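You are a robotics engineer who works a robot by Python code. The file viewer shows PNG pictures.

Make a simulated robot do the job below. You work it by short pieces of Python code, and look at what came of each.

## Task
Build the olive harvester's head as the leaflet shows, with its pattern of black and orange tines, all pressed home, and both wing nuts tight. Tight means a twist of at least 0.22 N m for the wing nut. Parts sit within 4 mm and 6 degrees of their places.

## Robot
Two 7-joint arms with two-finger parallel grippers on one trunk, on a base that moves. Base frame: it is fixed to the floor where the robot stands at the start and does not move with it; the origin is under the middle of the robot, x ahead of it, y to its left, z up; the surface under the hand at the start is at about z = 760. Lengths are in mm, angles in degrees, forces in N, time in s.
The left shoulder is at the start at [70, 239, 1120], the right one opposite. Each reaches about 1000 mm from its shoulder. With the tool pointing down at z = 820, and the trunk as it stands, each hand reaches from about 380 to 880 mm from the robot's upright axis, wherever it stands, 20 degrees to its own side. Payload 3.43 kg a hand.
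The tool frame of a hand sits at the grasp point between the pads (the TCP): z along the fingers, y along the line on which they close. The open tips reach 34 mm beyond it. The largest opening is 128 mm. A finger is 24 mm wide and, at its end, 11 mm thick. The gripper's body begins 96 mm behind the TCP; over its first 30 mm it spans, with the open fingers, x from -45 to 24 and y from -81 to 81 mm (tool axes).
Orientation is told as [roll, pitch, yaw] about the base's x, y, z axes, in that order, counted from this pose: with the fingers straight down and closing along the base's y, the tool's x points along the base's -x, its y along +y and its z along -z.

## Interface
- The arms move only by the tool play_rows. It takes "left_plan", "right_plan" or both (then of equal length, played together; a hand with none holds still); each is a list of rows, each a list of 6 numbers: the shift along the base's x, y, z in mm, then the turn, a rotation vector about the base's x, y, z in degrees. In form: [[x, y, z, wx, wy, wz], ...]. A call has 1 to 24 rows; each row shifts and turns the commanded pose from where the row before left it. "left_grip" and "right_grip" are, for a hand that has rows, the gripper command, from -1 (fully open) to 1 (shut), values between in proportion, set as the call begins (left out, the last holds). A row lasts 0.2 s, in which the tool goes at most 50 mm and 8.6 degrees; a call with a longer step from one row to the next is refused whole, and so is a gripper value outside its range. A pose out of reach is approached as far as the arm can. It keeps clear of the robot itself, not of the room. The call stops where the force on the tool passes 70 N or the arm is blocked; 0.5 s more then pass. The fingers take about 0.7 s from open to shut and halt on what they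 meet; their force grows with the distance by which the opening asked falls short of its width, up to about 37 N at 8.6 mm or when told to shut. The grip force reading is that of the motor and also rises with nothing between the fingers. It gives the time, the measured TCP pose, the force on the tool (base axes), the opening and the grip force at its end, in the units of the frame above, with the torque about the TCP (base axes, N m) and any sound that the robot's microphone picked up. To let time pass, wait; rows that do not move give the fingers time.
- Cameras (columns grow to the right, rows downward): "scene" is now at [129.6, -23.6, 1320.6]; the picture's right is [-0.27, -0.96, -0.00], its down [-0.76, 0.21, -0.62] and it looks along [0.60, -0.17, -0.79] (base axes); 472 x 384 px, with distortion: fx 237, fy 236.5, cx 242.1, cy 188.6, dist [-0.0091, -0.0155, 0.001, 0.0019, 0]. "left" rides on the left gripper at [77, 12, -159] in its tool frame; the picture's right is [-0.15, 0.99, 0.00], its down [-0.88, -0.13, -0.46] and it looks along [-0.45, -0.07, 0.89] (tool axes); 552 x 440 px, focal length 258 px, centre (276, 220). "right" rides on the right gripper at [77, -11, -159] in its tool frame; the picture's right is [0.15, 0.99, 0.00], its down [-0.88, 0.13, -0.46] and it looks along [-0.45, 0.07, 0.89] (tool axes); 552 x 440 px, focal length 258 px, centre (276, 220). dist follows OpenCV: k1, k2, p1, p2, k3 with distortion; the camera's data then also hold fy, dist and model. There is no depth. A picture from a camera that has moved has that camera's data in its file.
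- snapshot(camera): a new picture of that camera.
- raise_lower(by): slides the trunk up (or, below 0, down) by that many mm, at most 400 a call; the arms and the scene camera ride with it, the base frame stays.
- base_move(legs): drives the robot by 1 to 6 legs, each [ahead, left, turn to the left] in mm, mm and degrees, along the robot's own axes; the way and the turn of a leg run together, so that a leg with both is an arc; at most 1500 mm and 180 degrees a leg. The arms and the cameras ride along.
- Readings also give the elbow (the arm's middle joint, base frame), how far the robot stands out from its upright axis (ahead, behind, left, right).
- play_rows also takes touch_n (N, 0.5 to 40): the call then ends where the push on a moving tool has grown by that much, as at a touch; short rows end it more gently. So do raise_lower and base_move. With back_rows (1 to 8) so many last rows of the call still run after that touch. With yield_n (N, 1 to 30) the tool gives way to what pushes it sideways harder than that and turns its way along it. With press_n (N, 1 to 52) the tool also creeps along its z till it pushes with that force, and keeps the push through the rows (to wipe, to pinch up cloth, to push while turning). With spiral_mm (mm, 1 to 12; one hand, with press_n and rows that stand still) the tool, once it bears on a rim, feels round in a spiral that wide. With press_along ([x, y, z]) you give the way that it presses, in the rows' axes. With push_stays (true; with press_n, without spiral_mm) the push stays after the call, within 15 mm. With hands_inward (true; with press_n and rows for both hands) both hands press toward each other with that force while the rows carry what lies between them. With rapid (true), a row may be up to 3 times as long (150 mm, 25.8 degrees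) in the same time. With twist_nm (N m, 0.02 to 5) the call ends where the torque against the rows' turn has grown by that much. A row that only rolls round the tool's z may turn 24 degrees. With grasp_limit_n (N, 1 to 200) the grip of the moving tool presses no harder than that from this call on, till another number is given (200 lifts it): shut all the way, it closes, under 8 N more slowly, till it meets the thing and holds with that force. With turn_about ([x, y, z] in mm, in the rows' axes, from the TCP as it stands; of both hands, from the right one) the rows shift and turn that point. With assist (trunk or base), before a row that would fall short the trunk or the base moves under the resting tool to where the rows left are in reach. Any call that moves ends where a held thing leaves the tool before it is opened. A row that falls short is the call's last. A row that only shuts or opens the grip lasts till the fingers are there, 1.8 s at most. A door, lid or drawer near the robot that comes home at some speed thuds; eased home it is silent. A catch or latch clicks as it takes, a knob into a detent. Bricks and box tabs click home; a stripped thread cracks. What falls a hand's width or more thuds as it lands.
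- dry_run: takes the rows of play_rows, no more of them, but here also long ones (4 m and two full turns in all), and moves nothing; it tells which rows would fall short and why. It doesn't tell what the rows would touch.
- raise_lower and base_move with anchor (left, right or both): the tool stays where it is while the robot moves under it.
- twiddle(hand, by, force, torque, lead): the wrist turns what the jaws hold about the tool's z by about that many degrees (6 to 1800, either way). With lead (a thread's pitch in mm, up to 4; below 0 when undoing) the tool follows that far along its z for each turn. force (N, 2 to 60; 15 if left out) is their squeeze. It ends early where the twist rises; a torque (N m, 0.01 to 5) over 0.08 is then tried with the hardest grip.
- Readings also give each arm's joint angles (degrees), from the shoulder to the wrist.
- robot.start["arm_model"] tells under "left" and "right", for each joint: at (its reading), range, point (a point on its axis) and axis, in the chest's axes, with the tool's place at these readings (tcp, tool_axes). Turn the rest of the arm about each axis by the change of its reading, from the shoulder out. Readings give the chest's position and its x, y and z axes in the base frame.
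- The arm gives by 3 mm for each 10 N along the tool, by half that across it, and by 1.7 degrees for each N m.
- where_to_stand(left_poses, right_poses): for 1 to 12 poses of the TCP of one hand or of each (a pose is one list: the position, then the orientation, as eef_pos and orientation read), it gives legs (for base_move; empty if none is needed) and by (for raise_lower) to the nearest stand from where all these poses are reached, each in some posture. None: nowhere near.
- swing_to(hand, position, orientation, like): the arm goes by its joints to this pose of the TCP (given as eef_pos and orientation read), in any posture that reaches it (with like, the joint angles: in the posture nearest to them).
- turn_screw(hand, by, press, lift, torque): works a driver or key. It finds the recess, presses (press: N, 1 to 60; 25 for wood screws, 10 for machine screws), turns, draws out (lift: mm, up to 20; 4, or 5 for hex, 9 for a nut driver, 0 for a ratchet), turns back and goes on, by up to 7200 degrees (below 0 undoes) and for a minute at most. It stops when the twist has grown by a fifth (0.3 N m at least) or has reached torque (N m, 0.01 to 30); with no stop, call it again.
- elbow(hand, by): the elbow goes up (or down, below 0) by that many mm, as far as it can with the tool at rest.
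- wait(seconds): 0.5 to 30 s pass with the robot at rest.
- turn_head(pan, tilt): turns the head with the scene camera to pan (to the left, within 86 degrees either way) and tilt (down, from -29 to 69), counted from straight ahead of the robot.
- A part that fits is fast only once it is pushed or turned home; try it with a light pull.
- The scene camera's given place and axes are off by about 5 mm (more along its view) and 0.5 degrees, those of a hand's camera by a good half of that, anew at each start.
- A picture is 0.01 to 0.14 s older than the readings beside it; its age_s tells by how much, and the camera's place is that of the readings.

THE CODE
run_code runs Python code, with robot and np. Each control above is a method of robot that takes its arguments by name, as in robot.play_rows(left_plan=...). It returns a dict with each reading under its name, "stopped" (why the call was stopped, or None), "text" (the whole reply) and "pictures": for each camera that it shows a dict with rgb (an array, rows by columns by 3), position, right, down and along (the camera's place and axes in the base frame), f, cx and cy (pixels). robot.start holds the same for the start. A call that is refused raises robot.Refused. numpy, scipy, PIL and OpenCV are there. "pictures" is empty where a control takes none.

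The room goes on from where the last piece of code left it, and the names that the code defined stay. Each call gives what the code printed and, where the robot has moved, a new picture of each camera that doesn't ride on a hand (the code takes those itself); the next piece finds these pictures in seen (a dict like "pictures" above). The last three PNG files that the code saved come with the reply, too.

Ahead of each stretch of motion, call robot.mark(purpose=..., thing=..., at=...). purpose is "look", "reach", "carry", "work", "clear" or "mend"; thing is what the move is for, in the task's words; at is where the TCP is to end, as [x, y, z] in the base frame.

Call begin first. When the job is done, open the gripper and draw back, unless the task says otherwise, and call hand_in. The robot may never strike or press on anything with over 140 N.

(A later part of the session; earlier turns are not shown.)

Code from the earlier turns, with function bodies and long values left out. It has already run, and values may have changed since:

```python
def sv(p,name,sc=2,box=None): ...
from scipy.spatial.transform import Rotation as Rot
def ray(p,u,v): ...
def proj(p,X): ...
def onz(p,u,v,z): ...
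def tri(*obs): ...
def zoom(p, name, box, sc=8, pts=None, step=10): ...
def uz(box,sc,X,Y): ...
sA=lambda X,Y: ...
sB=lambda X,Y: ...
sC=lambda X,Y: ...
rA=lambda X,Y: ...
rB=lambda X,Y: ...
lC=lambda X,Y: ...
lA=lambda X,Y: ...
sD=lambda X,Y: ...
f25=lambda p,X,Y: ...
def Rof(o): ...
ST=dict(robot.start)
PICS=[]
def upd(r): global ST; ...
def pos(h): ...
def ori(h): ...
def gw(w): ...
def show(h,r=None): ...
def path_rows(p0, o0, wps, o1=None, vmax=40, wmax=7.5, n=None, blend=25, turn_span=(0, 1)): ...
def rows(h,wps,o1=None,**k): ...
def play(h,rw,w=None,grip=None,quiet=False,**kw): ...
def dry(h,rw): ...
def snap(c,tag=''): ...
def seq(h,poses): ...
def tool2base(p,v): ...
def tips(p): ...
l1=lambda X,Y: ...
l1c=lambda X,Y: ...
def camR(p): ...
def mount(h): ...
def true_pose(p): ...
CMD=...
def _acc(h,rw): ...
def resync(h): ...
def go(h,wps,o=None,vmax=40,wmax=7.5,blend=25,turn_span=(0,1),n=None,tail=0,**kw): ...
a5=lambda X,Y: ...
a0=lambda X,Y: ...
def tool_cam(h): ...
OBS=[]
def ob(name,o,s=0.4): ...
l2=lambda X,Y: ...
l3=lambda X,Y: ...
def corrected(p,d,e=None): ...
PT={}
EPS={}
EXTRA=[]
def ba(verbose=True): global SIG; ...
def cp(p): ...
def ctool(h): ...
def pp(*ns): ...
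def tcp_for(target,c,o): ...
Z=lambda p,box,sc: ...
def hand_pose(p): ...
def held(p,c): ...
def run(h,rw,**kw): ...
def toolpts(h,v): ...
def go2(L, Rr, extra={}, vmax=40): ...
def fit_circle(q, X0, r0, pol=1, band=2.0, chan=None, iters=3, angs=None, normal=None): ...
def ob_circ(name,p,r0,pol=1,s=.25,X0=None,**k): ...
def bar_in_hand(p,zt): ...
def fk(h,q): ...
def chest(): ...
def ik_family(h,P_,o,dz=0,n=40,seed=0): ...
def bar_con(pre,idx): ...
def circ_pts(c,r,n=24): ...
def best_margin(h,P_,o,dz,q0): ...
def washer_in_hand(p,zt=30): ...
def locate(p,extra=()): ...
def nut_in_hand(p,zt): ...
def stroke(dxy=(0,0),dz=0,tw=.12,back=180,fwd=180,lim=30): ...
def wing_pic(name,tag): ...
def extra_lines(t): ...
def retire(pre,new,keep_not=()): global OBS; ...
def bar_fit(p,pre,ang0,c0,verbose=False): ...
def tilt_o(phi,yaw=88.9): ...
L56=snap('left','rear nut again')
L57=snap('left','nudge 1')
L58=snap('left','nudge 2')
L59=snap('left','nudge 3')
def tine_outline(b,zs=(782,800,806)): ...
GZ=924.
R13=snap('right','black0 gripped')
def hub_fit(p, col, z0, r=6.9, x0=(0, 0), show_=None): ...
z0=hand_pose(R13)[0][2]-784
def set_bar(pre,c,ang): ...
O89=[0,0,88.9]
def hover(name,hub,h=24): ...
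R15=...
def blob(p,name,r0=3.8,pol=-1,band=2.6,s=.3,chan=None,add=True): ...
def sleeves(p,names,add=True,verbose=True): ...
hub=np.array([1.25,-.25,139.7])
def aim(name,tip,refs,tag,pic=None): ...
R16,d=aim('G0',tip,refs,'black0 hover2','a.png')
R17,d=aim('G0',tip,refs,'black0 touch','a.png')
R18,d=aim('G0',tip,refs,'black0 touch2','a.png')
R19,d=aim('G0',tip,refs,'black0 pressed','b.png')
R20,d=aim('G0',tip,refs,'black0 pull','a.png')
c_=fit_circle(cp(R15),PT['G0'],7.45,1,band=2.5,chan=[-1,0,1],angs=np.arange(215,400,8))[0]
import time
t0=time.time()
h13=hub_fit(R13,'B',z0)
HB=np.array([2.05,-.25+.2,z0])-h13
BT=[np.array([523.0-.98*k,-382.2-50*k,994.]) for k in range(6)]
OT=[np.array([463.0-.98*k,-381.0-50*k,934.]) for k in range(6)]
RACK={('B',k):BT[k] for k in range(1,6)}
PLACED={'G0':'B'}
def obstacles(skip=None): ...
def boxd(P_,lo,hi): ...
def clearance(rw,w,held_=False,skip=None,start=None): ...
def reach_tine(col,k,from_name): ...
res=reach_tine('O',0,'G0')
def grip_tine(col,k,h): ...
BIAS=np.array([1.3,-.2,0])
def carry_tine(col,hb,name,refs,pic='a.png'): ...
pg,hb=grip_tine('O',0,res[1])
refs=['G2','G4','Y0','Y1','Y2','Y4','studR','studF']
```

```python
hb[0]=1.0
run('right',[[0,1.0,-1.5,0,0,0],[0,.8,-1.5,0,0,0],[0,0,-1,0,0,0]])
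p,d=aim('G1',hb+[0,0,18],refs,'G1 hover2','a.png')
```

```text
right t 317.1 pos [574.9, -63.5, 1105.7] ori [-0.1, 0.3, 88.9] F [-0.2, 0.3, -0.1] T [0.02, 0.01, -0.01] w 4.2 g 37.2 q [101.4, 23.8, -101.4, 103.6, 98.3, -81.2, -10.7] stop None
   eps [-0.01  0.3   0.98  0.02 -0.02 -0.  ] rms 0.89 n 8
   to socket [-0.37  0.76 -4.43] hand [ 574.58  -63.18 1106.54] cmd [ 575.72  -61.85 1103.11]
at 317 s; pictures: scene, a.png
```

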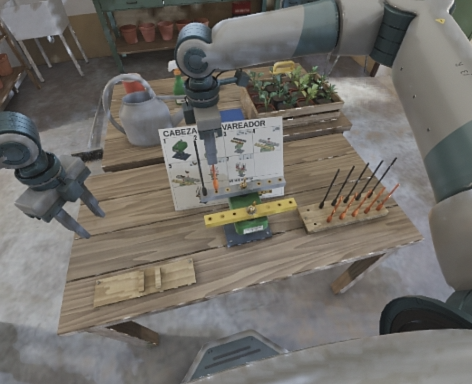

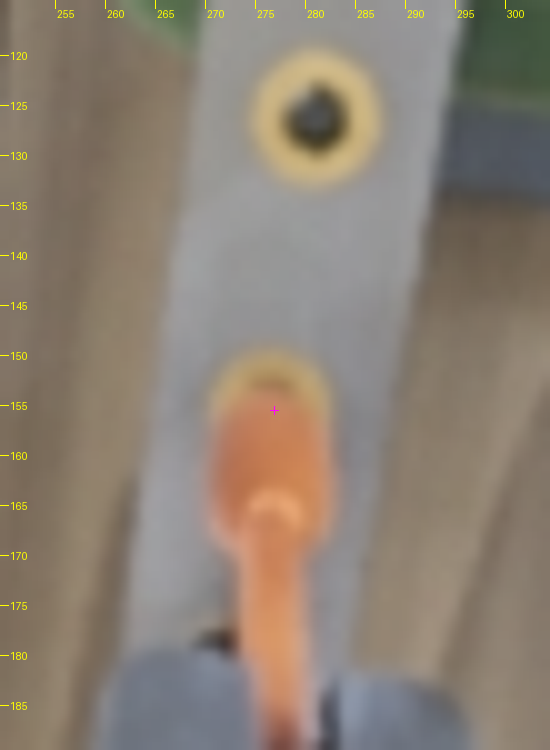

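```python
CMD['right'][0]=CMD['right'][0]+[0,0,2.3]
def insert(col,hb,name,refs,d=(0,0)):
    seat=PT[name][2]+hb[2]
    n=int(round((pos('right')[2]-(seat+6))/2))
    r=run('right',[[d[0],d[1],-2,0,0,0]]+[[0,0,-2,0,0,0]]*(n-1),touch_n=3.5)
    if r['stopped']:
        print('stopped %.1f mm above the seat'%(pos('right')[2]-seat)); aim(name,hb+[0,0,18],refs,name+' rim','a.png'); return False
    return press_home(col,hb,name,refs)
def press_home(col,hb,name,refs):
    seat=PT[name][2]+hb[2]
    robot.mark(purpose='work',thing={'B':'black','O':'orange'}[col]+' tine',at=[float(v) for v in np.r_[pos('right')[:2],seat].round()])
    r=run('right',[[0,0,-2,0,0,0]]*8,touch_n=10); snapd='snap' in r['text']
    p,d=aim(name,hb,refs,name+' seated','b.png'); print('snap',snapd,'hub above bar %.1f'%-d[2])
    if snapd: PLACED[name]=col
    return snapd
ok=insert('O',hb,'G1',refs,(-.2,0))
```

```text
right t 319.0 pos [573.8, -64.0, 1090.8] ori [-0.2, 0.2, 88.9] F [0.3, 0.4, -0.5] T [0.05, 0.01, 0.0] w 4.2 g 37.4 q [100.1, 23.8, -101.9, 104.0, 96.7, -80.2, -10.2] stop None
right t 321.2 pos [573.7, -61.7, 1082.0] ori [-0.2, 0.0, 88.9] F [0.3, 1.1, 0.1] T [0.07, -0.02, -0.03] w 4.2 g 37.2 q [99.3, 23.8, -102.0, 103.9, 96.0, -80.0, -10.2] stop stopped in row 8 (right hand): the force on the tool changed by as much as was asked; the commanded pose now lies on the row's line, as far along as the tool got
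   >> ['heard: snap', "stopped in row 8 (right hand): the force on the tool changed by as much as was asked; the commanded pose now lies on the row's line, as far along as the tool got"]
   eps [ 0.31 -0.75  0.44 -0.08 -0.06  0.04] rms 0.79 n 7
   to socket [ 0.2  -0.13  0.59] hand [ 573.63  -62.3  1083.51] cmd [ 575.52  -61.85 1082.  ]
snap True hub above bar -0.6
at 321 s; pictures: scene, b.png
```

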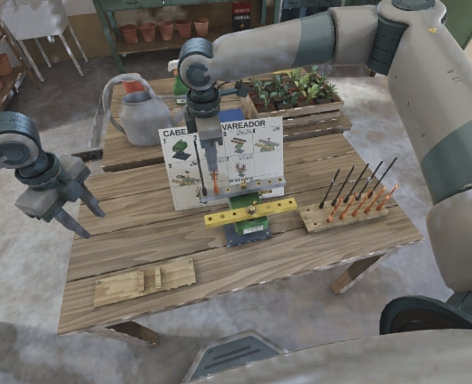

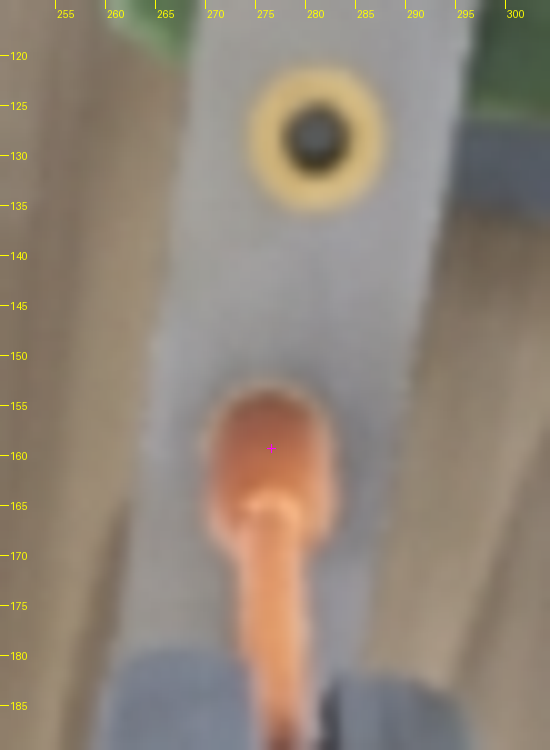

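```python
HBS={'B':np.array([.24,.31,0]),'O':np.array([.95,.1,0])}
def refs_for(name):
    i=int(name[1]); R_=[]
    for pre in 'GY':
        for j in(0,1,2,4,5,6):
            n='%s%d'%(pre,j)
            if n!=name and n not in PLACED and abs(j-i)<=4: R_.append(n)
    return R_+['studR','studF']
def release():
    last=list(PLACED)[-1]; p=CMD['right'][0]
    robot.mark(purpose='clear',thing={'B':'black','O':'orange'}[PLACED[last]]+' tine',at=[float(v) for v in (p+[0,-60,2]).round()])
    run('right',[[0]*6],w=30,quiet=True)
def fetch(col,k,name):
    global HB,hb,refs,d
    HB=HBS[col]; refs=refs_for(name)
    release(); res=reach_tine(col,k,None)
    if res is None: return False
    if np.abs(res[1][:2]).max()>7: sv(res[0],'a.png',2); print('tine not where expected'); return False
    pg,hb=grip_tine(col,k,res[1])
    if not 3<ST['right_gripper_width']<7: sv(pg,'a.png',2); return False
    zoom(pg,'c.png',(250,140,305,225),6,step=5,pts=proj(ctool('right'),circ_pts(hb,6.9,12)))
    d=carry_tine(col,hb,name,refs)
    return d is not None
def seat(col,name):
    global d
    for it in range(2):
        if np.linalg.norm(d[:2])<.9 or d[2]>-2.5: break
        dz=-min(3,-d[2]-1.5) if it==0 else -1
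        f=.55 if it==0 else .7
        run('right',[[d[0]*f*.6,d[1]*f*.6,dz/2,0,0,0],[d[0]*f*.4,d[1]*f*.4,dz/2,0,0,0]],quiet=True)
        p,d=aim(name,hb+[0,0,18],refs,name+' hover+','a.png')
        if np.linalg.norm(d[:2])<1.3: break
    if np.linalg.norm(d[:2])>1.6: print('not aligned'); return False
    return insert(col,hb,name,refs,d[:2]*.5)
if fetch('B',1,'G2'): print(seat('B','G2'))
```

```text
clearance (np.float64(10.3), 'finger+', 0, array([ 575.,  -66., 1082.]))
13 rows: every row is in reach
right t 326.1 pos [522.4, -433.2, 926.2] ori [-0.1, 0.0, 88.9] F [0.3, -0.5, -0.4] T [0.02, -0.03, 0.0] w 29.5 g 0.0 q [85.6, 66.6, -109.1, 107.4, 80.7, -68.4, -46.1] stop None
  hub [ -1.15   0.48 141.66] r 6.92 e 0.12
   tine off centre [-0.91  0.79] hand [ 521.57 -433.22  925.66]
right t 326.7 pos [522.3, -432.4, 925.5] ori [0.1, 0.0, 88.9] F [0.8, -0.3, 0.3] T [0.03, 0.02, 0.01] w 5.1 g 36.9 q [85.6, 66.4, -109.0, 107.3, 80.9, -68.6, -46.1] stop None
  hub [  0.2   -0.16 141.63] r 6.84 e 0.10
clearance (np.float64(4.1), 'tine', 13, array([ 575.,  -99., 1106.]))
17 rows: every row is in reach
right t 331.4 pos [574.6, -98.1, 1105.8] ori [0.0, 0.0, 88.9] F [-0.2, -0.6, 0.4] T [-0.02, 0.01, 0.02] w 5.1 g 36.9 q [99.3, 28.6, -98.6, 105.8, 96.5, -83.8, -12.7] stop None
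   eps [ 0.81 -0.34 -0.17 -0.03 -0.14  0.09] rms 0.85 n 9
   to socket [-0.85  0.17 -6.7 ] hand [ 574.42  -98.46 1107.24] cmd [ 575.14  -98.55 1105.53]
  hub [  1.16  -0.3  141.63] r 6.07 e 0.55
right t 333.6 pos [572.4, -98.0, 1088.3] ori [0.0, 0.1, 88.9] F [-0.6, -0.2, 0.4] T [-0.03, -0.02, -0.06] w 5.1 g 37.4 q [97.8, 28.6, -99.3, 106.2, 94.8, -82.8, -12.2] stop None
right t 335.5 pos [573.8, -98.8, 1081.9] ori [0.0, 0.0, 88.9] F [-0.6, 0.0, -0.3] T [0.01, 0.01, -0.02] w 5.1 g 37.1 q [97.0, 28.6, -99.3, 106.1, 94.1, -82.5, -12.2] stop stopped in row 7 (right hand): the force on the tool changed by as much as was asked; the commanded pose now lies on the row's line, as far along as the tool got
   >> ['heard: snap', "stopped in row 7 (right hand): the force on the tool changed by as much as was asked; the commanded pose now lies on the row's line, as far along as the tool got"]
   eps [ 0.44  0.57  1.02  0.09 -0.05 -0.01] rms 0.95 n 9
   to socket [0.2  0.04 0.17] hand [ 573.56  -98.53 1082.36] cmd [ 574.71  -98.47 1081.9 ]
snap True hub above bar -0.2
True
at 336 s; pictures: scene, c.png, a.png, b.png
```

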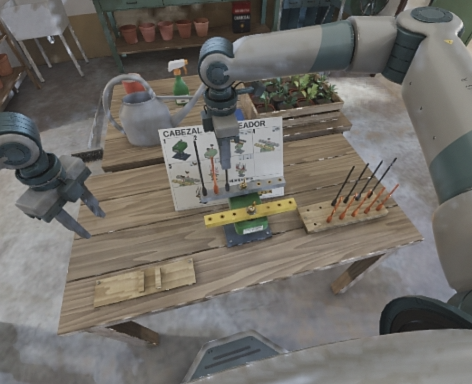

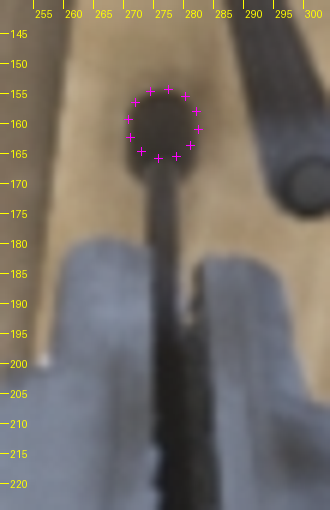

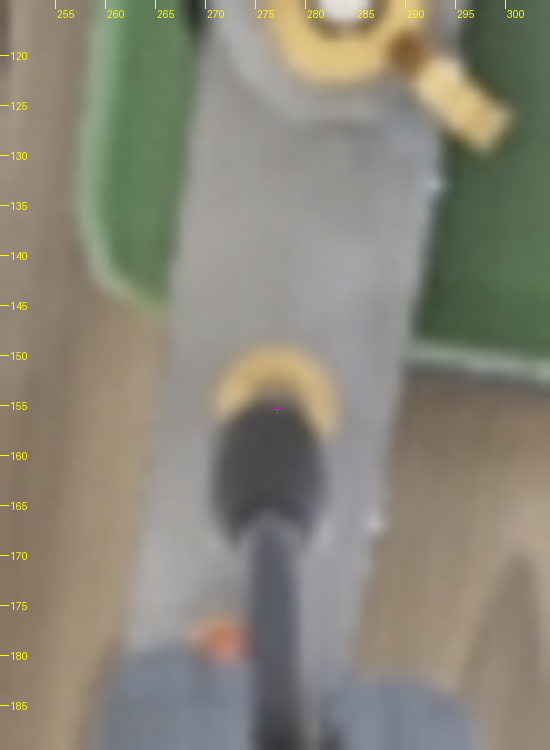

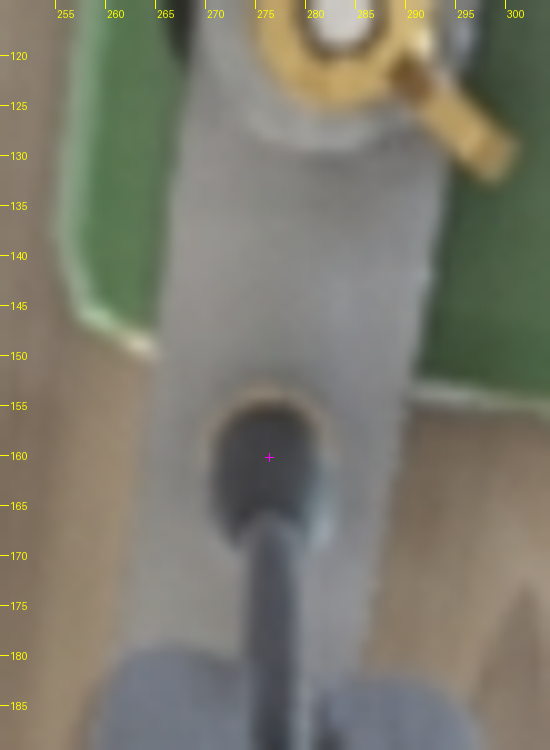

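```python
import inspect
def carry_tine(col,hb,name,refs,pic='a.png'):
    tg=hover(name,hb,23)+BIAS; p=CMD['right'][0]
    robot.mark(purpose='carry',thing={'B':'black','O':'orange'}[col]+' tine',at=[float(v) for v in (tg-[0,0,23]).round()])
    top=tg[2]+(32 if int(name[1])<3 else 26); lift=[[0,0,5,0,0,0],[0,0,13,0,0,0],[0,0,22,0,0,0]]; p1=p+[0,0,40]
    ymid=-322 if name[1]!='6' else -332
    wps=[[p1[0],p1[1],p1[2]+30],[p[0]+(tg[0]-p[0])*(.5 if int(name[1])<3 else .75),max(ymid,p[1]+25),top],[tg[0],tg[1],top+3],tg]
    rw=lift+path_rows(p1,CMD['right'][1],wps,O89,vmax=40,blend=16)
    c=clearance(rw[3:-2],6,True,start=(p1,O89)); print('clearance',c)
    if c[0]<6 or 'every row' not in dry('right',rw)['text']: return None
    r=run('right',rw)
    if r['stopped']: return None
    p,d=aim(name,hb+[0,0,18],refs,name+' hover',pic); hub_fit(p,col,hb[2]); return d
BIAS=np.array([1.0,-.1,0])
if fetch('B',2,'G4'): print(seat('B','G4'))
```

```text
clearance (np.float64(10.5), 'finger+', 0, array([ 574., -114., 1082.]))
13 rows: every row is in reach
right t 339.9 pos [520.1, -482.2, 923.8] ori [0.0, 0.0, 88.9] F [-0.8, -0.6, 0.1] T [0.02, -0.03, 0.01] w 29.9 g 0.1 q [84.5, 70.4, -107.2, 103.3, 82.6, -68.6, -54.3] stop None
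  hub [ -0.12  -0.03 139.02] r 6.81 e 0.21
   tine off centre [0.12 0.28] hand [ 521.33 -483.16  923.02]
right t 340.6 pos [520.5, -482.0, 924.3] ori [0.1, 0.0, 88.9] F [0.3, -0.5, -0.3] T [-0.01, 0.01, -0.01] w 4.8 g 37.2 q [84.5, 70.3, -107.1, 103.3, 82.7, -68.8, -54.4] stop None
  hub [  0.09  -0.07 140.31] r 6.80 e 0.14
clearance (np.float64(29.8), 'tine', 8, array([ 564., -285., 1131.]))
15 rows: every row is in reach
right t 344.7 pos [573.6, -199.5, 1105.1] ori [0.1, 0.0, 88.9] F [-0.1, -0.2, -0.5] T [-0.01, 0.03, -0.03] w 4.8 g 37.1 q [99.9, 41.1, -98.6, 109.4, 96.2, -85.5, -21.5] stop None
   eps [ 0.53 -0.01  0.47 -0.01 -0.06  0.08] rms 1.00 n 7
   to socket [-1.74  0.46 -6.47] hand [ 573.79 -198.9  1105.62] cmd [ 572.99 -198.6  1104.14]
  hub [  2.12  -0.03 140.31] r 6.11 e 0.73
   eps [ 0.96  0.07  0.72  0.01 -0.09  0.14] rms 1.18 n 7
   to socket [-1.72 -0.73 -1.54] hand [ 573.75 -197.7  1100.68] cmd [ 572.03 -198.34 1101.14]
not aligned
False
at 346 s; pictures: scene, c.png, a.png
```

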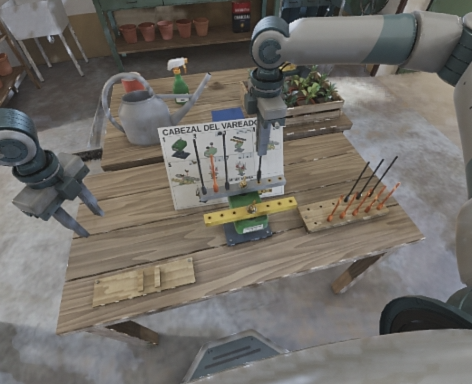

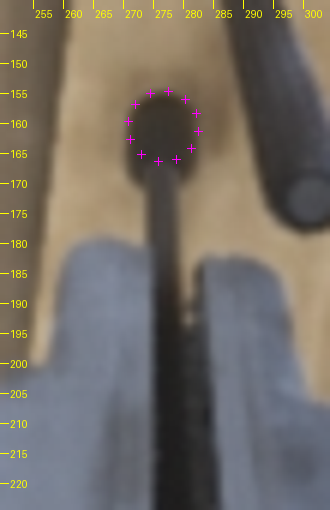

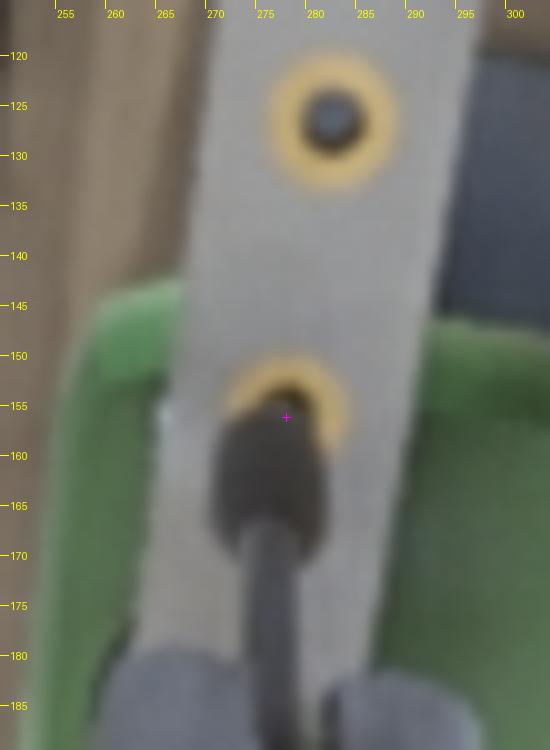

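```python
run('right',[[-.7,-.3,0,0,0,0],[-.4,-.1,0,0,0,0]])
p,d=aim('G4',hb+[0,0,18],refs,'G4 hover++','a.png'); sleeves(p,refs,add=False)
```

```text
right t 346.2 pos [570.6, -198.8, 1101.9] ori [0.1, 0.0, 88.9] F [0.3, 0.3, -0.4] T [-0.02, -0.01, 0.0] w 4.8 g 36.6 q [99.5, 41.3, -98.7, 109.9, 95.8, -85.2, -21.0] stop None
   eps [ 0.82  0.38  0.49  0.04 -0.09  0.09] rms 1.12 n 7
   to socket [ 0.64  0.19 -2.6 ] hand [ 571.27 -198.8  1101.75] cmd [ 570.93 -198.74 1101.14]
    G5 ok [-0.21 -0.06] 7.58 0.1 48
    G6 ok [-0.15 -0.  ] 7.45 0.1 48
    Y1 -- [-2.11 -1.09] 1.98 0.47 48
    Y2 ok [-0.05 -0.08] 3.35 0.09 48
    Y4 ok [ 0.41 -0.33] 3.46 0.08 48
    Y5 ok [ 0.37 -0.29] 3.38 0.24 48
    Y6 ok [ 0.53 -0.31] 3.47 0.12 48
    studR -- [-0.82 -1.61] 5.01 0.44 45
    studF ok [0.01 0.47] 2.78 0.13 48
at 346 s; pictures: scene, a.png
```

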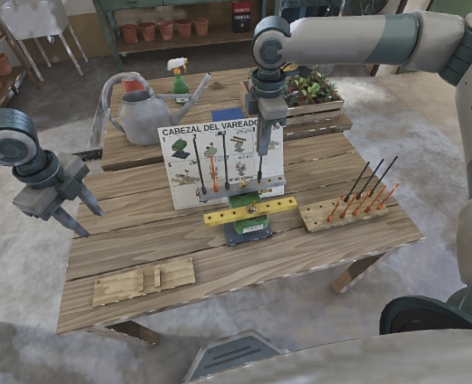

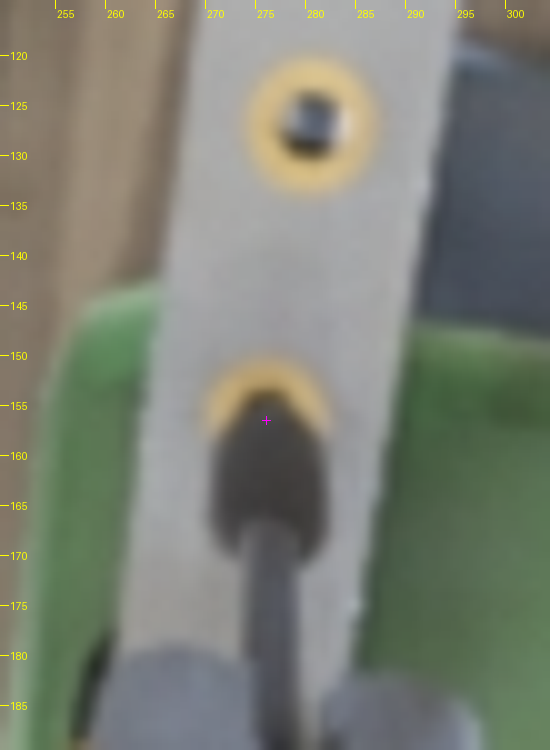

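```python
print(insert('B',hb,'G4',refs,(.7,.1)))
```

```text
right t 348.1 pos [570.0, -197.8, 1087.0] ori [0.1, 0.1, 88.9] F [-0.3, -0.8, 0.9] T [-0.05, -0.03, 0.0] w 4.8 g 37.2 q [98.1, 41.2, -99.2, 110.1, 94.3, -84.3, -20.7] stop None
right t 350.1 pos [570.7, -198.3, 1079.2] ori [0.1, 0.0, 88.9] F [-0.3, -0.8, 0.5] T [0.0, -0.04, 0.03] w 4.8 g 37.5 q [97.4, 41.1, -100.0, 110.1, 93.4, -83.3, -20.6] stop stopped in row 8 (right hand): the force on the tool changed by as much as was asked; the commanded pose now lies on the row's line, as far along as the tool got
   >> ['heard: snap', "stopped in row 8 (right hand): the force on the tool changed by as much as was asked; the commanded pose now lies on the row's line, as far along as the tool got"]
   eps [ 1.16 -0.04  1.12  0.01 -0.07  0.12] rms 1.01 n 6
   to socket [ 0.37 -0.21  0.5 ] hand [ 571.5  -197.98 1080.65] cmd [ 571.63 -198.64 1079.2 ]
snap True hub above bar -0.5
True
at 350 s; pictures: scene, b.png
```

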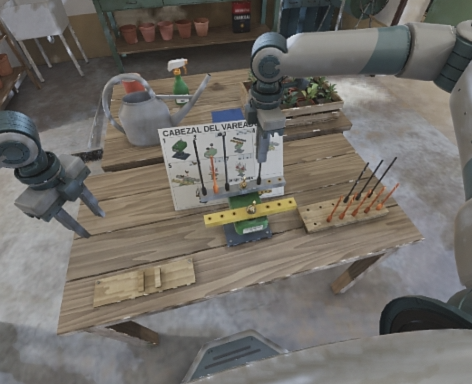

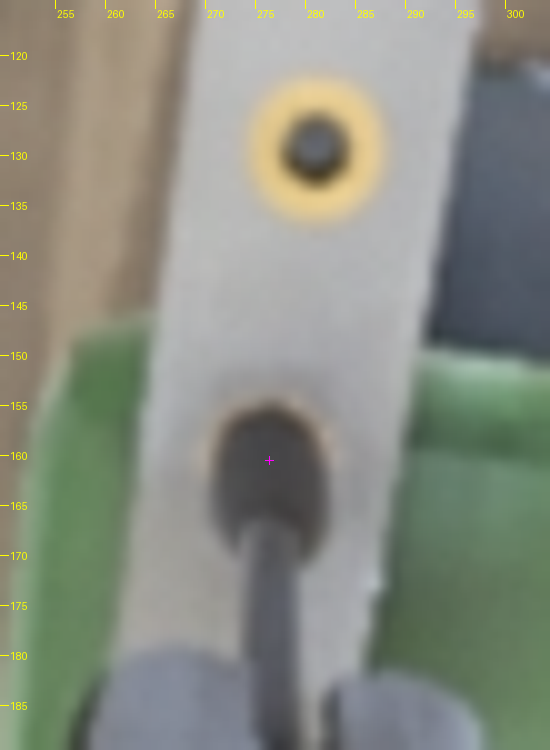

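```python
BIAS=np.array([.4,-.1,0])
def seat(col,name):
    global d
    for it in range(3):
        if np.linalg.norm(d[:2])<(1.0 if it==0 else 1.2): break
        dz=-max(0,min(2.5,-d[2]-3.5)); f=.6
        run('right',[[d[0]*f*.6,d[1]*f*.6,dz/2,0,0,0],[d[0]*f*.4,d[1]*f*.4,dz/2,0,0,0]],quiet=True)
        p,d=aim(name,hb+[0,0,18],refs,name+' hover+','a.png')
    if np.linalg.norm(d[:2])>1.5: print('not aligned'); return False
    return insert(col,hb,name,refs,d[:2]*.5)
if fetch('O',1,'G5'): print(seat('O','G5'))
```

```text
clearance (np.float64(10.8), 'finger+', 10, array([ 463., -431.,  924.]))
11 rows: every row is in reach
right t 353.4 pos [462.0, -432.2, 925.4] ori [0.1, 0.0, 89.0] F [0.9, 0.5, 0.5] T [-0.01, 0.03, 0.01] w 30.2 g 0.0 q [81.5, 73.0, -105.9, 117.4, 76.1, -70.0, -41.7] stop None
  hub [ -0.55   1.07 141.  ] r 6.93 e 0.11
   tine off centre [0.4  1.17] hand [ 462.1  -431.48  925.  ]
right t 354.3 pos [461.7, -432.0, 925.2] ori [0.1, 0.1, 88.9] F [-0.5, -0.2, -0.9] T [-0.04, 0.05, 0.0] w 4.7 g 36.4 q [81.5, 72.9, -105.9, 117.5, 75.9, -70.1, -41.5] stop None
  hub [ -1.32   0.28 140.76] r 6.88 e 0.13
clearance (np.float64(30.5), 'tine', 7, array([ 556., -286., 1132.]))
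13 rows: every row is in reach
right t 357.5 pos [570.6, -234.4, 1106.4] ori [-0.1, 0.0, 88.9] F [0.5, -0.3, -0.1] T [-0.01, 0.0, 0.0] w 4.7 g 36.9 q [97.2, 45.7, -95.2, 110.3, 94.4, -88.2, -24.6] stop None
   eps [ 0.6  -0.85  1.3  -0.08 -0.03  0.02] rms 1.14 n 4
   to socket [-0.57  0.94 -7.75] hand [ 571.74 -234.71 1107.33] cmd [ 571.86 -234.26 1104.58]
  hub [ -0.78  -0.11 140.76] r 6.87 e 0.08
   eps [ 0.56 -0.08  0.82  0.01 -0.04  0.01] rms 0.75 n 4
   to socket [-0.23  0.43 -5.19] hand [ 571.35 -234.22 1104.76] cmd [ 571.52 -233.7  1102.08]
right t 360.5 pos [572.5, -232.3, 1084.3] ori [0.1, 0.3, 88.8] F [-0.7, -1.0, 0.7] T [-0.09, 0.17, 0.01] w 4.7 g 36.9 q [95.1, 45.5, -95.8, 110.2, 92.5, -86.9, -24.5] stop None
right t 362.2 pos [571.5, -233.7, 1079.1] ori [0.1, 0.1, 89.0] F [-0.5, -2.7, -0.5] T [0.05, 0.07, -0.01] w 4.7 g 36.3 q [94.6, 45.6, -95.8, 110.4, 91.9, -86.6, -24.4] stop stopped in row 6 (right hand): the force on the tool changed by as much as was asked; the commanded pose now lies on the row's line, as far along as the tool got
   >> ['heard: snap', "stopped in row 6 (right hand): the force on the tool changed by as much as was asked; the commanded pose now lies on the row's line, as far along as the tool got"]
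   eps [-0.3   0.31 -0.08  0.05  0.04 -0.08] rms 0.49 n 4
   to socket [ 0.68 -0.1   1.47] hand [ 570.86 -233.62 1080.11] cmd [ 571.41 -233.48 1079.1 ]
snap True hub above bar -1.5
True
at 362 s; pictures: scene, c.png, a.png, b.png
```

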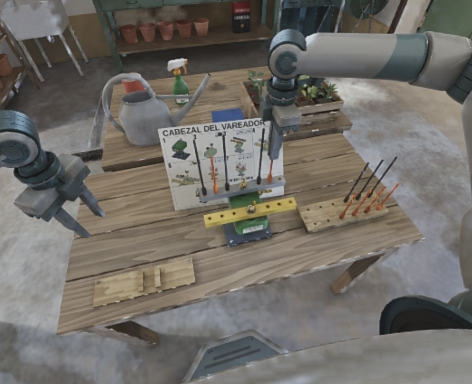

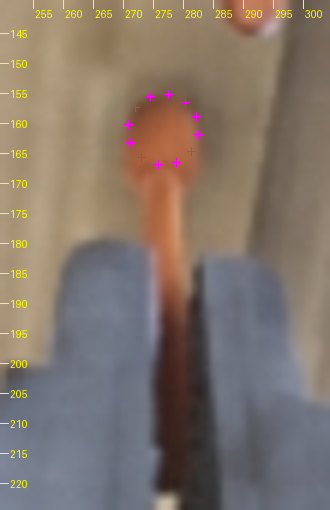

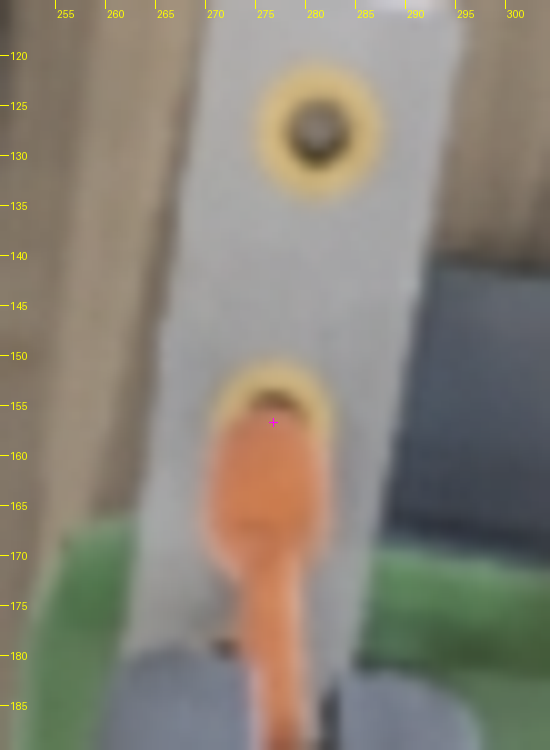

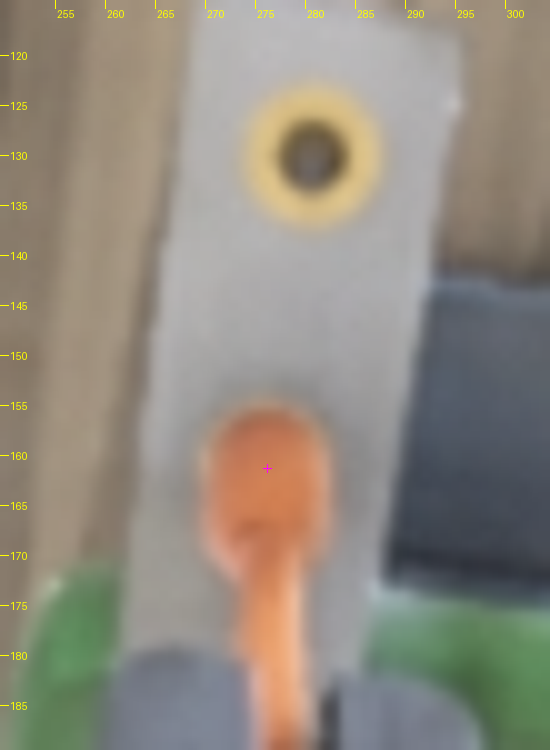

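```python
p=PICS[-1]; sleeves(p,['G6','Y4','Y5','Y6','studF'],add=False)
def aim(name,tip,refs,tag,pic=None):
    p=snap('right',tag); sleeves(p,refs,verbose=False); locate(p); d=PT[name]-held(p,tip)
    if d[2]<0 and tip[2]>150:
        try:
            if name[0]=='G': c_,r_,e_,k=fit_circle(cp(p),PT[name],7.45,1,band=2.5,chan=[-1,0,1],angs=np.arange(190,351,6))
            else: c_,r_,e_,k=fit_circle(cp(p),PT[name],7.45,0,band=2.2,angs=np.arange(190,351,6))
            print('   own rim',(c_-PT[name])[:2],round(r_,2),round(e_,2),k)
        except Exception as e: print(e)
    print('   to socket',d,'hand',hand_pose(p)[0],'cmd',CMD['right'][0])
    if pic: zoom(p,pic,(250,115,305,190),10,step=5,pts=proj(cp(p),np.r_[[PT[name]],circ_pts(PT[name],7.45,12)]))
    return p,d
print(fetch('B',3,'G6'))
```

```text
G6 ok [0.08 0.05] 7.4 0.07 48
    Y4 ok [ 0.02 -0.28] 3.47 0.1 48
    Y5 ok [-0.11 -0.08] 3.53 0.08 48
    Y6 ok [-0.17 -0.02] 3.49 0.08 48
    studF -- [-0.02  0.64] 2.64 0.16 48
clearance (np.float64(10.8), 'finger+', 11, array([ 521., -532.,  924.]))
12 rows: every row is in reach
right t 366.2 pos [517.7, -534.0, 923.8] ori [0.2, 0.0, 89.0] F [-0.5, 0.4, 0.0] T [0.02, -0.02, 0.01] w 29.9 g 0.1 q [77.1, 73.7, -97.9, 98.2, 83.0, -70.5, -63.0] stop None
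  hub [ -1.73  -1.03 139.52] r 6.65 e 0.18
   tine off centre [-1.49 -0.72] hand [ 519.12 -534.4   923.52]
right t 366.8 pos [517.7, -532.1, 924.0] ori [0.1, 0.0, 89.0] F [0.5, -0.3, 0.9] T [0.03, -0.08, -0.02] w 4.7 g 37.0 q [77.1, 73.7, -97.8, 98.4, 82.9, -70.5, -62.8] stop None
  hub [ -0.53  -0.33 139.77] r 6.60 e 0.22
clearance (np.float64(30.4), 'tine', 8, array([ 566., -292., 1131.]))
14 rows: every row is in reach
right t 370.7 pos [569.0, -265.6, 1104.8] ori [0.2, 0.0, 89.0] F [0.5, 0.5, -0.8] T [0.0, -0.03, 0.06] w 4.7 g 36.5 q [93.5, 49.4, -90.0, 110.3, 92.9, -91.8, -28.1] stop None
   eps [-0.1   0.26  0.12  0.05  0.02 -0.01] rms 0.25 n 3
   own rim [0.53 0.42] 7.59 0.05 27
   to socket [ 0.72 -3.21 -6.42] hand [ 570.2  -265.47 1104.98] cmd [ 570.81 -269.17 1103.56]
  hub [ -1.02  -0.24 139.77] r 6.64 e 0.26
True
at 371 s; pictures: scene, c.png, a.png
```

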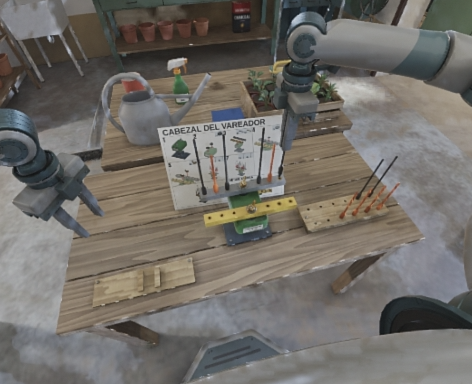

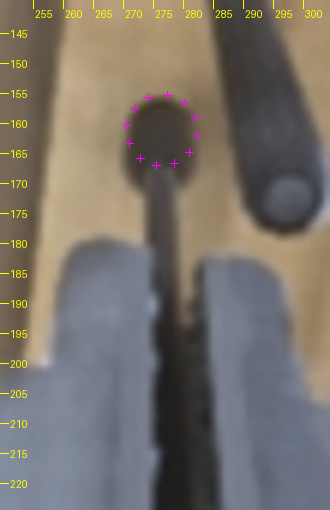

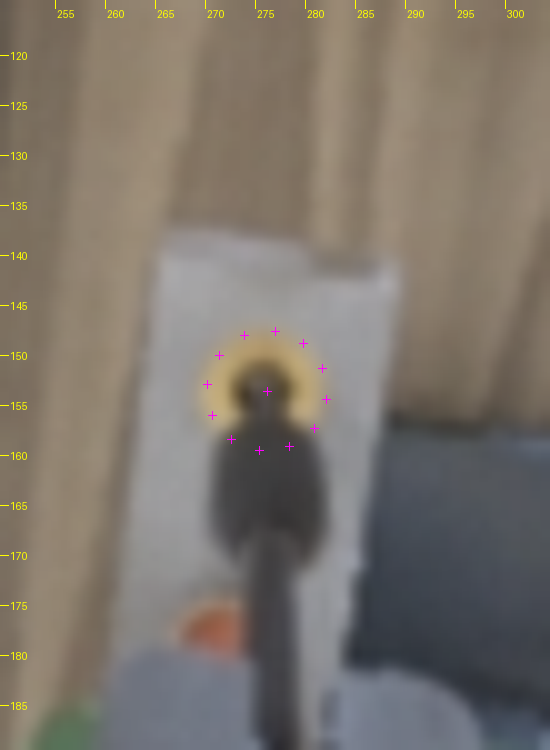

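```python
import inspect
d=np.array([1.0,-2.4,-6.42])
robot.mark(purpose='carry',thing='black tine',at=[571,-269,1081])
print(seat('B','G6'), PLACED)
```

```text
   eps [-0.12  0.16  0.08  0.03  0.02 -0.01] rms 0.19 n 3
   own rim [0.4  0.52] 7.71 0.03 27
   to socket [ 0.28 -0.31 -3.31] hand [ 570.48 -268.46 1101.87] cmd [ 571.41 -270.61 1101.06]
right t 373.5 pos [569.2, -269.0, 1086.3] ori [0.0, -0.2, 89.0] F [0.5, 1.5, 1.2] T [0.17, -0.05, -0.01] w 4.7 g 37.1 q [91.7, 50.1, -90.4, 110.4, 91.3, -90.2, -28.7] stop None
right t 375.5 pos [569.8, -270.3, 1078.8] ori [0.0, 0.0, 89.1] F [0.6, 1.1, 1.8] T [0.09, -0.04, 0.01] w 4.7 g 36.8 q [91.0, 49.9, -90.5, 110.4, 90.5, -89.9, -28.6] stop stopped in row 8 (right hand): the force on the tool changed by as much as was asked; the commanded pose now lies on the row's line, as far along as the tool got
   >> ['heard: snap', "stopped in row 8 (right hand): the force on the tool changed by as much as was asked; the commanded pose now lies on the row's line, as far along as the tool got"]
   eps [-0.17  0.61  0.32  0.11  0.04 -0.03] rms 0.50 n 3
   to socket [ 0.3  -0.27  2.11] hand [ 570.23 -268.95 1078.45] cmd [ 571.55 -270.76 1078.8 ]
snap True hub above bar -2.1
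True {'G0': 'B', 'G1': 'O', 'G2': 'B', 'G4': 'B', 'G5': 'O', 'G6': 'B'}
at 376 s; pictures: scene, a.png, b.png
```

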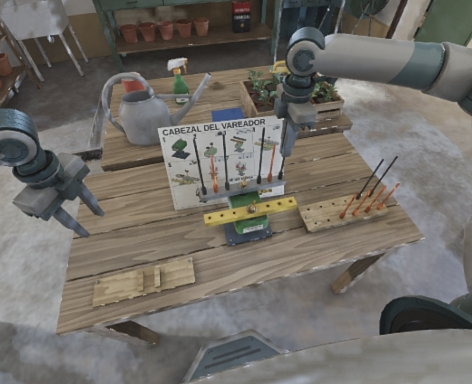

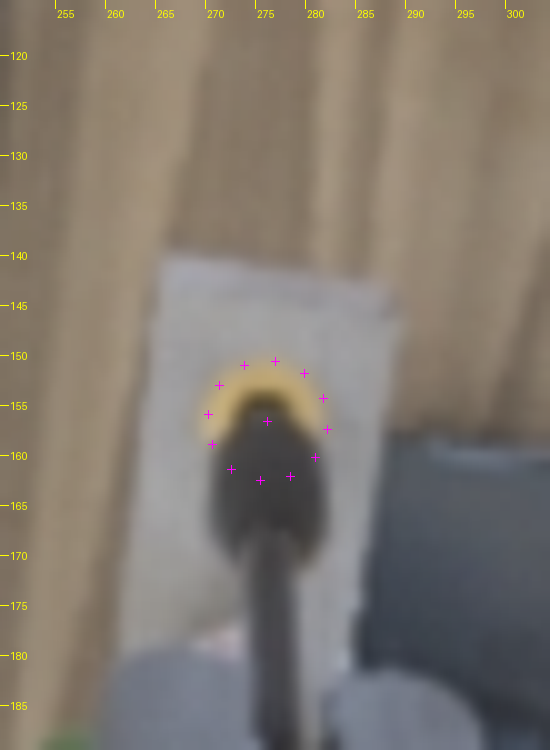

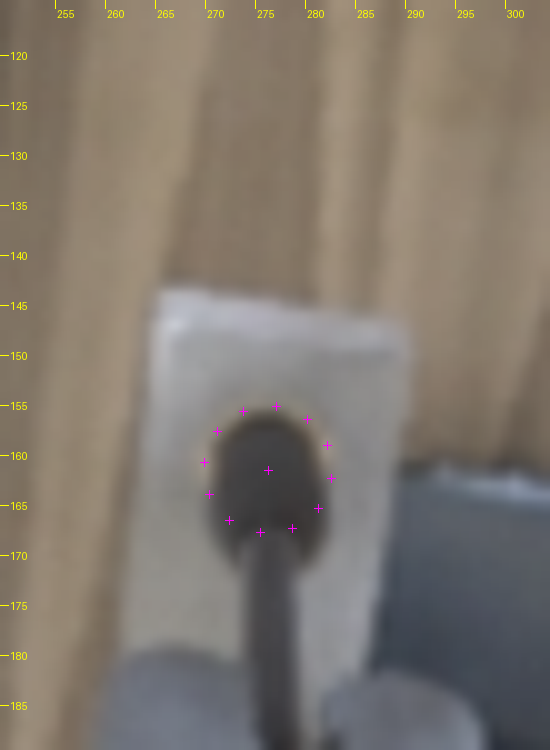

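```python
print(refs_for('Y0'))
ok=fetch('O',2,'Y0'); print(ok)
```

```text
['Y1', 'Y2', 'Y4', 'studR', 'studF']
clearance (np.float64(10.3), 'finger+', 8, array([ 464., -460.,  927.]))
10 rows: every row is in reach
right t 379.4 pos [463.5, -482.2, 922.8] ori [0.1, 0.0, 89.0] F [-0.2, 0.7, 0.1] T [0.04, 0.0, 0.0] w 30.2 g 0.0 q [78.3, 77.5, -100.3, 113.5, 78.5, -71.2, -51.0] stop None
  hub [ -0.28   2.18 138.79] r 6.90 e 0.11
   tine off centre [0.67 2.28] hand [ 462.79 -481.44  922.79]
right t 380.7 pos [461.1, -482.2, 923.1] ori [0.1, -0.1, 89.1] F [0.0, 0.1, 0.3] T [-0.03, 0.0, 0.0] w 4.9 g 37.0 q [78.3, 77.9, -100.2, 113.8, 78.5, -71.2, -51.1] stop None
  hub [ -0.97   0.07 139.01] r 6.85 e 0.15
clearance (np.float64(13.2), 'tine', 10, array([ 480., -173., 1136.]))
19 rows: every row is in reach
right t 385.7 pos [486.0, -27.2, 1100.9] ori [-0.1, 0.1, 89.0] F [0.2, 0.2, 0.6] T [-0.03, 0.01, -0.01] w 4.9 g 36.8 q [95.9, 21.6, -90.6, 116.9, 95.3, -89.0, 6.2] stop None
   eps [-0.04 -0.09 -0.15 -0.01  0.02  0.02] rms 0.29 n 3
   own rim [-1.23  4.2 ] 8.88 0.44 27
   to socket [ 0.03  0.69 -3.77] hand [ 485.71  -27.87 1101.53] cmd [ 486.36  -27.52 1102.76]
  hub [  0.09  -0.38 139.01] r 6.44 e 0.30
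True
at 386 s; pictures: scene, c.png, a.png
```

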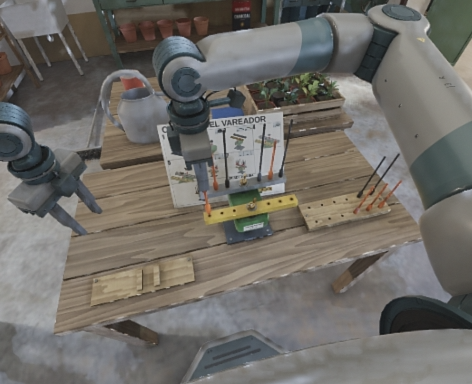

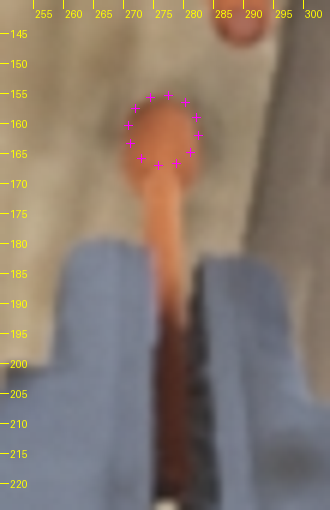

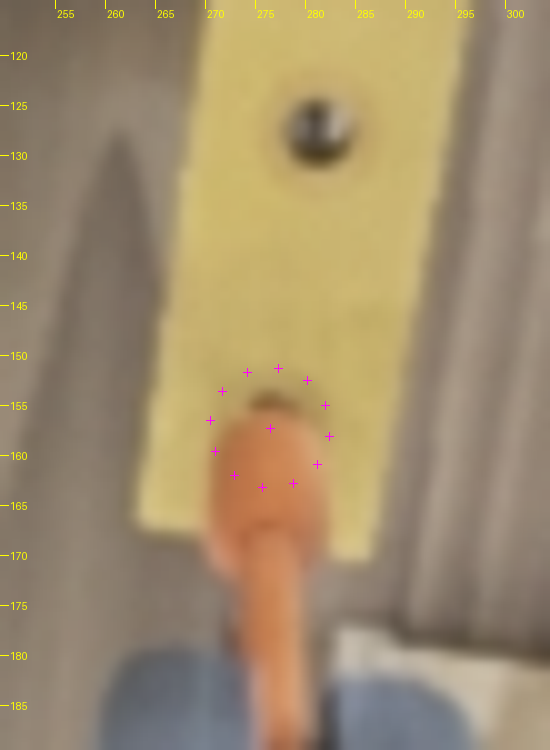

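```python
print(seat('O','Y0'), PLACED)
```

```text
right t 387.7 pos [486.4, -27.4, 1084.9] ori [-0.1, 0.1, 89.0] F [-0.3, -0.5, -0.4] T [0.03, -0.02, -0.03] w 4.9 g 36.8 q [94.5, 21.6, -91.5, 117.2, 93.4, -88.3, 6.5] stop None
right t 389.6 pos [485.8, -27.2, 1078.4] ori [0.0, 0.1, 89.0] F [0.7, -2.3, 1.1] T [0.06, 0.06, 0.0] w 4.9 g 37.3 q [93.8, 21.5, -91.8, 117.1, 92.7, -88.1, 6.5] stop stopped in row 7 (right hand): the force on the tool changed by as much as was asked; the commanded pose now lies on the row's line, as far along as the tool got
   >> ['heard: snap', "stopped in row 7 (right hand): the force on the tool changed by as much as was asked; the commanded pose now lies on the row's line, as far along as the tool got"]
   eps [-0.06  0.09  0.44  0.01  0.01  0.05] rms 0.40 n 4
   to socket [0.42 0.39 0.79] hand [ 485.44  -27.68 1078.98] cmd [ 486.37  -27.18 1078.4 ]
snap True hub above bar -0.8
True {'G0': 'B', 'G1': 'O', 'G2': 'B', 'G4': 'B', 'G5': 'O', 'G6': 'B', 'Y0': 'O'}
at 390 s; pictures: scene, b.png
```

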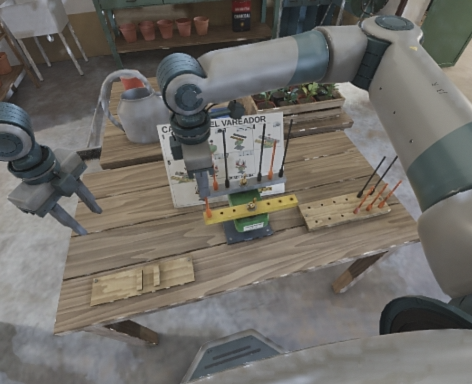

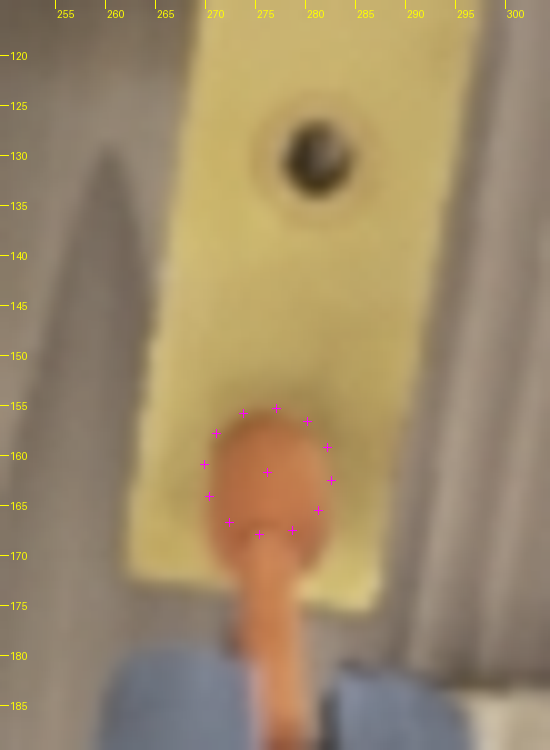

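```python
ok=fetch('B',4,'Y1'); print(ok, refs)
```

```text
clearance (np.float64(10.8), 'finger+', 16, array([ 520., -582.,  924.]))
17 rows: every row is in reach
right t 394.8 pos [520.1, -582.7, 923.8] ori [0.0, 0.0, 89.0] F [-0.5, -0.6, 0.3] T [0.03, 0.0, -0.03] w 29.7 g 0.1 q [76.9, 75.5, -96.8, 92.1, 85.7, -70.6, -71.4] stop None
  hub [  0.18   0.92 140.77] r 6.16 e 0.55
   tine off centre [0.42 1.23] hand [ 520.3  -581.96  924.77]
right t 395.4 pos [519.8, -581.8, 924.0] ori [0.1, -0.1, 89.1] F [-0.2, -0.4, -0.8] T [0.0, 0.04, -0.02] w 4.6 g 37.3 q [76.9, 75.4, -96.8, 92.2, 85.7, -70.7, -71.4] stop None
  hub [  0.61   0.02 139.72] r 6.89 e 0.14
clearance (np.float64(14.1), 'tine', 12, array([ 493., -170., 1137.]))
20 rows: every row is in reach
right t 400.6 pos [483.7, -62.6, 1104.5] ori [0.0, 0.0, 89.1] F [1.0, 0.3, -0.4] T [0.0, 0.01, 0.01] w 4.6 g 36.9 q [95.8, 26.5, -91.3, 119.9, 95.0, -88.5, 4.3] stop None
   eps [ 0.2  -0.11 -0.02 -0.01 -0.03  0.05] rms 0.38 n 4
   own rim [ 1.29 -2.97] 4.68 0.35 27
   to socket [ 1.34  1.46 -4.97] hand [ 483.85  -62.88 1103.44] cmd [ 485.52  -61.64 1103.47]
  hub [  1.88  -0.89 139.72] r 5.99 e 0.65
True ['Y2', 'Y4', 'Y5', 'studR', 'studF']
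at 401 s; pictures: scene, c.png, a.png
```

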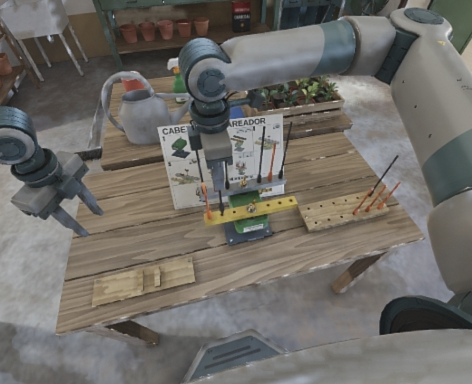

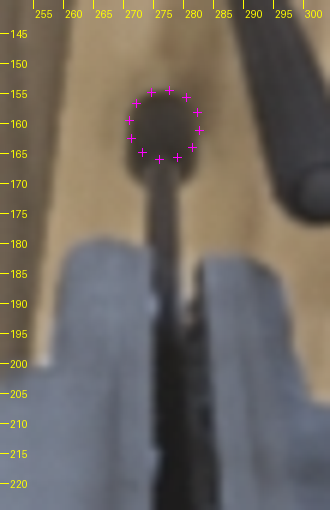

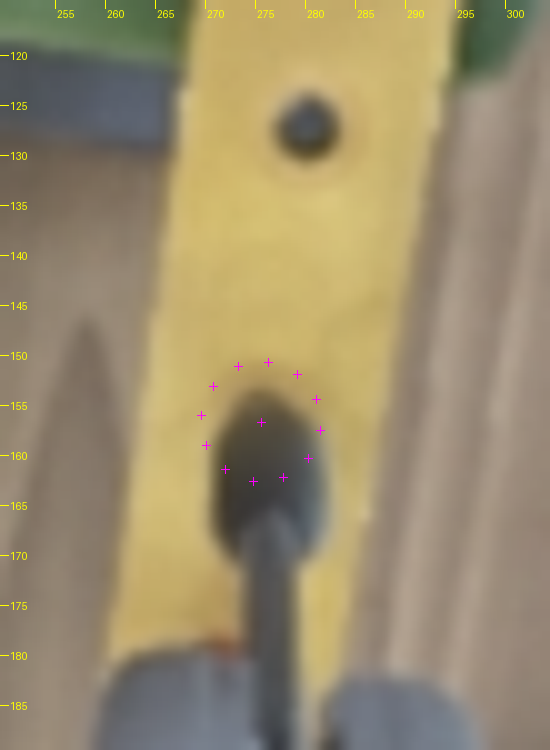

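```python
print(seat('B','Y1'), PLACED)
```

```text
eps [ 0.69  0.49 -0.31  0.07 -0.09 -0.04] rms 0.58 n 4
   own rim [ 1.33 -1.39] 5.64 0.37 27
   to socket [ 1.26  0.64 -5.11] hand [ 483.89  -62.16 1103.58] cmd [ 486.33  -60.77 1102.  ]
   eps [ 0.5   0.01 -0.55  0.01 -0.06  0.07] rms 0.60 n 4
   own rim [0.15 1.35] 8.84 0.27 27
   to socket [-0.3  -0.26 -3.24] hand [ 485.64  -60.99 1101.71] cmd [ 487.09  -60.39 1100.39]
right t 403.6 pos [485.8, -60.9, 1088.4] ori [0.1, 0.2, 89.0] F [-0.7, -0.8, 0.2] T [-0.07, 0.1, 0.02] w 4.6 g 37.0 q [94.3, 26.1, -92.3, 119.5, 93.2, -87.9, 4.3] stop None
right t 405.6 pos [485.4, -60.9, 1080.3] ori [0.0, 0.1, 88.9] F [-2.1, 0.2, 2.9] T [-0.03, 0.16, -0.05] w 4.6 g 37.1 q [94.2, 26.2, -93.4, 119.7, 92.3, -86.8, 4.3] stop stopped in row 8 (right hand): the force on the tool changed by as much as was asked; the commanded pose now lies on the row's line, as far along as the tool got
   >> ['heard: snap', "stopped in row 8 (right hand): the force on the tool changed by as much as was asked; the commanded pose now lies on the row's line, as far along as the tool got"]
   eps [0.   0.26 0.15 0.04 0.   0.04] rms 0.95 n 4
   to socket [-0.49  0.2   0.59] hand [ 485.81  -61.79 1079.88] cmd [ 486.94  -60.52 1080.3 ]
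snap True hub above bar -0.6
True {'G0': 'B', 'G1': 'O', 'G2': 'B', 'G4': 'B', 'G5': 'O', 'G6': 'B', 'Y0': 'O', 'Y1': 'B'}
at 406 s; pictures: scene, a.png, b.png
```

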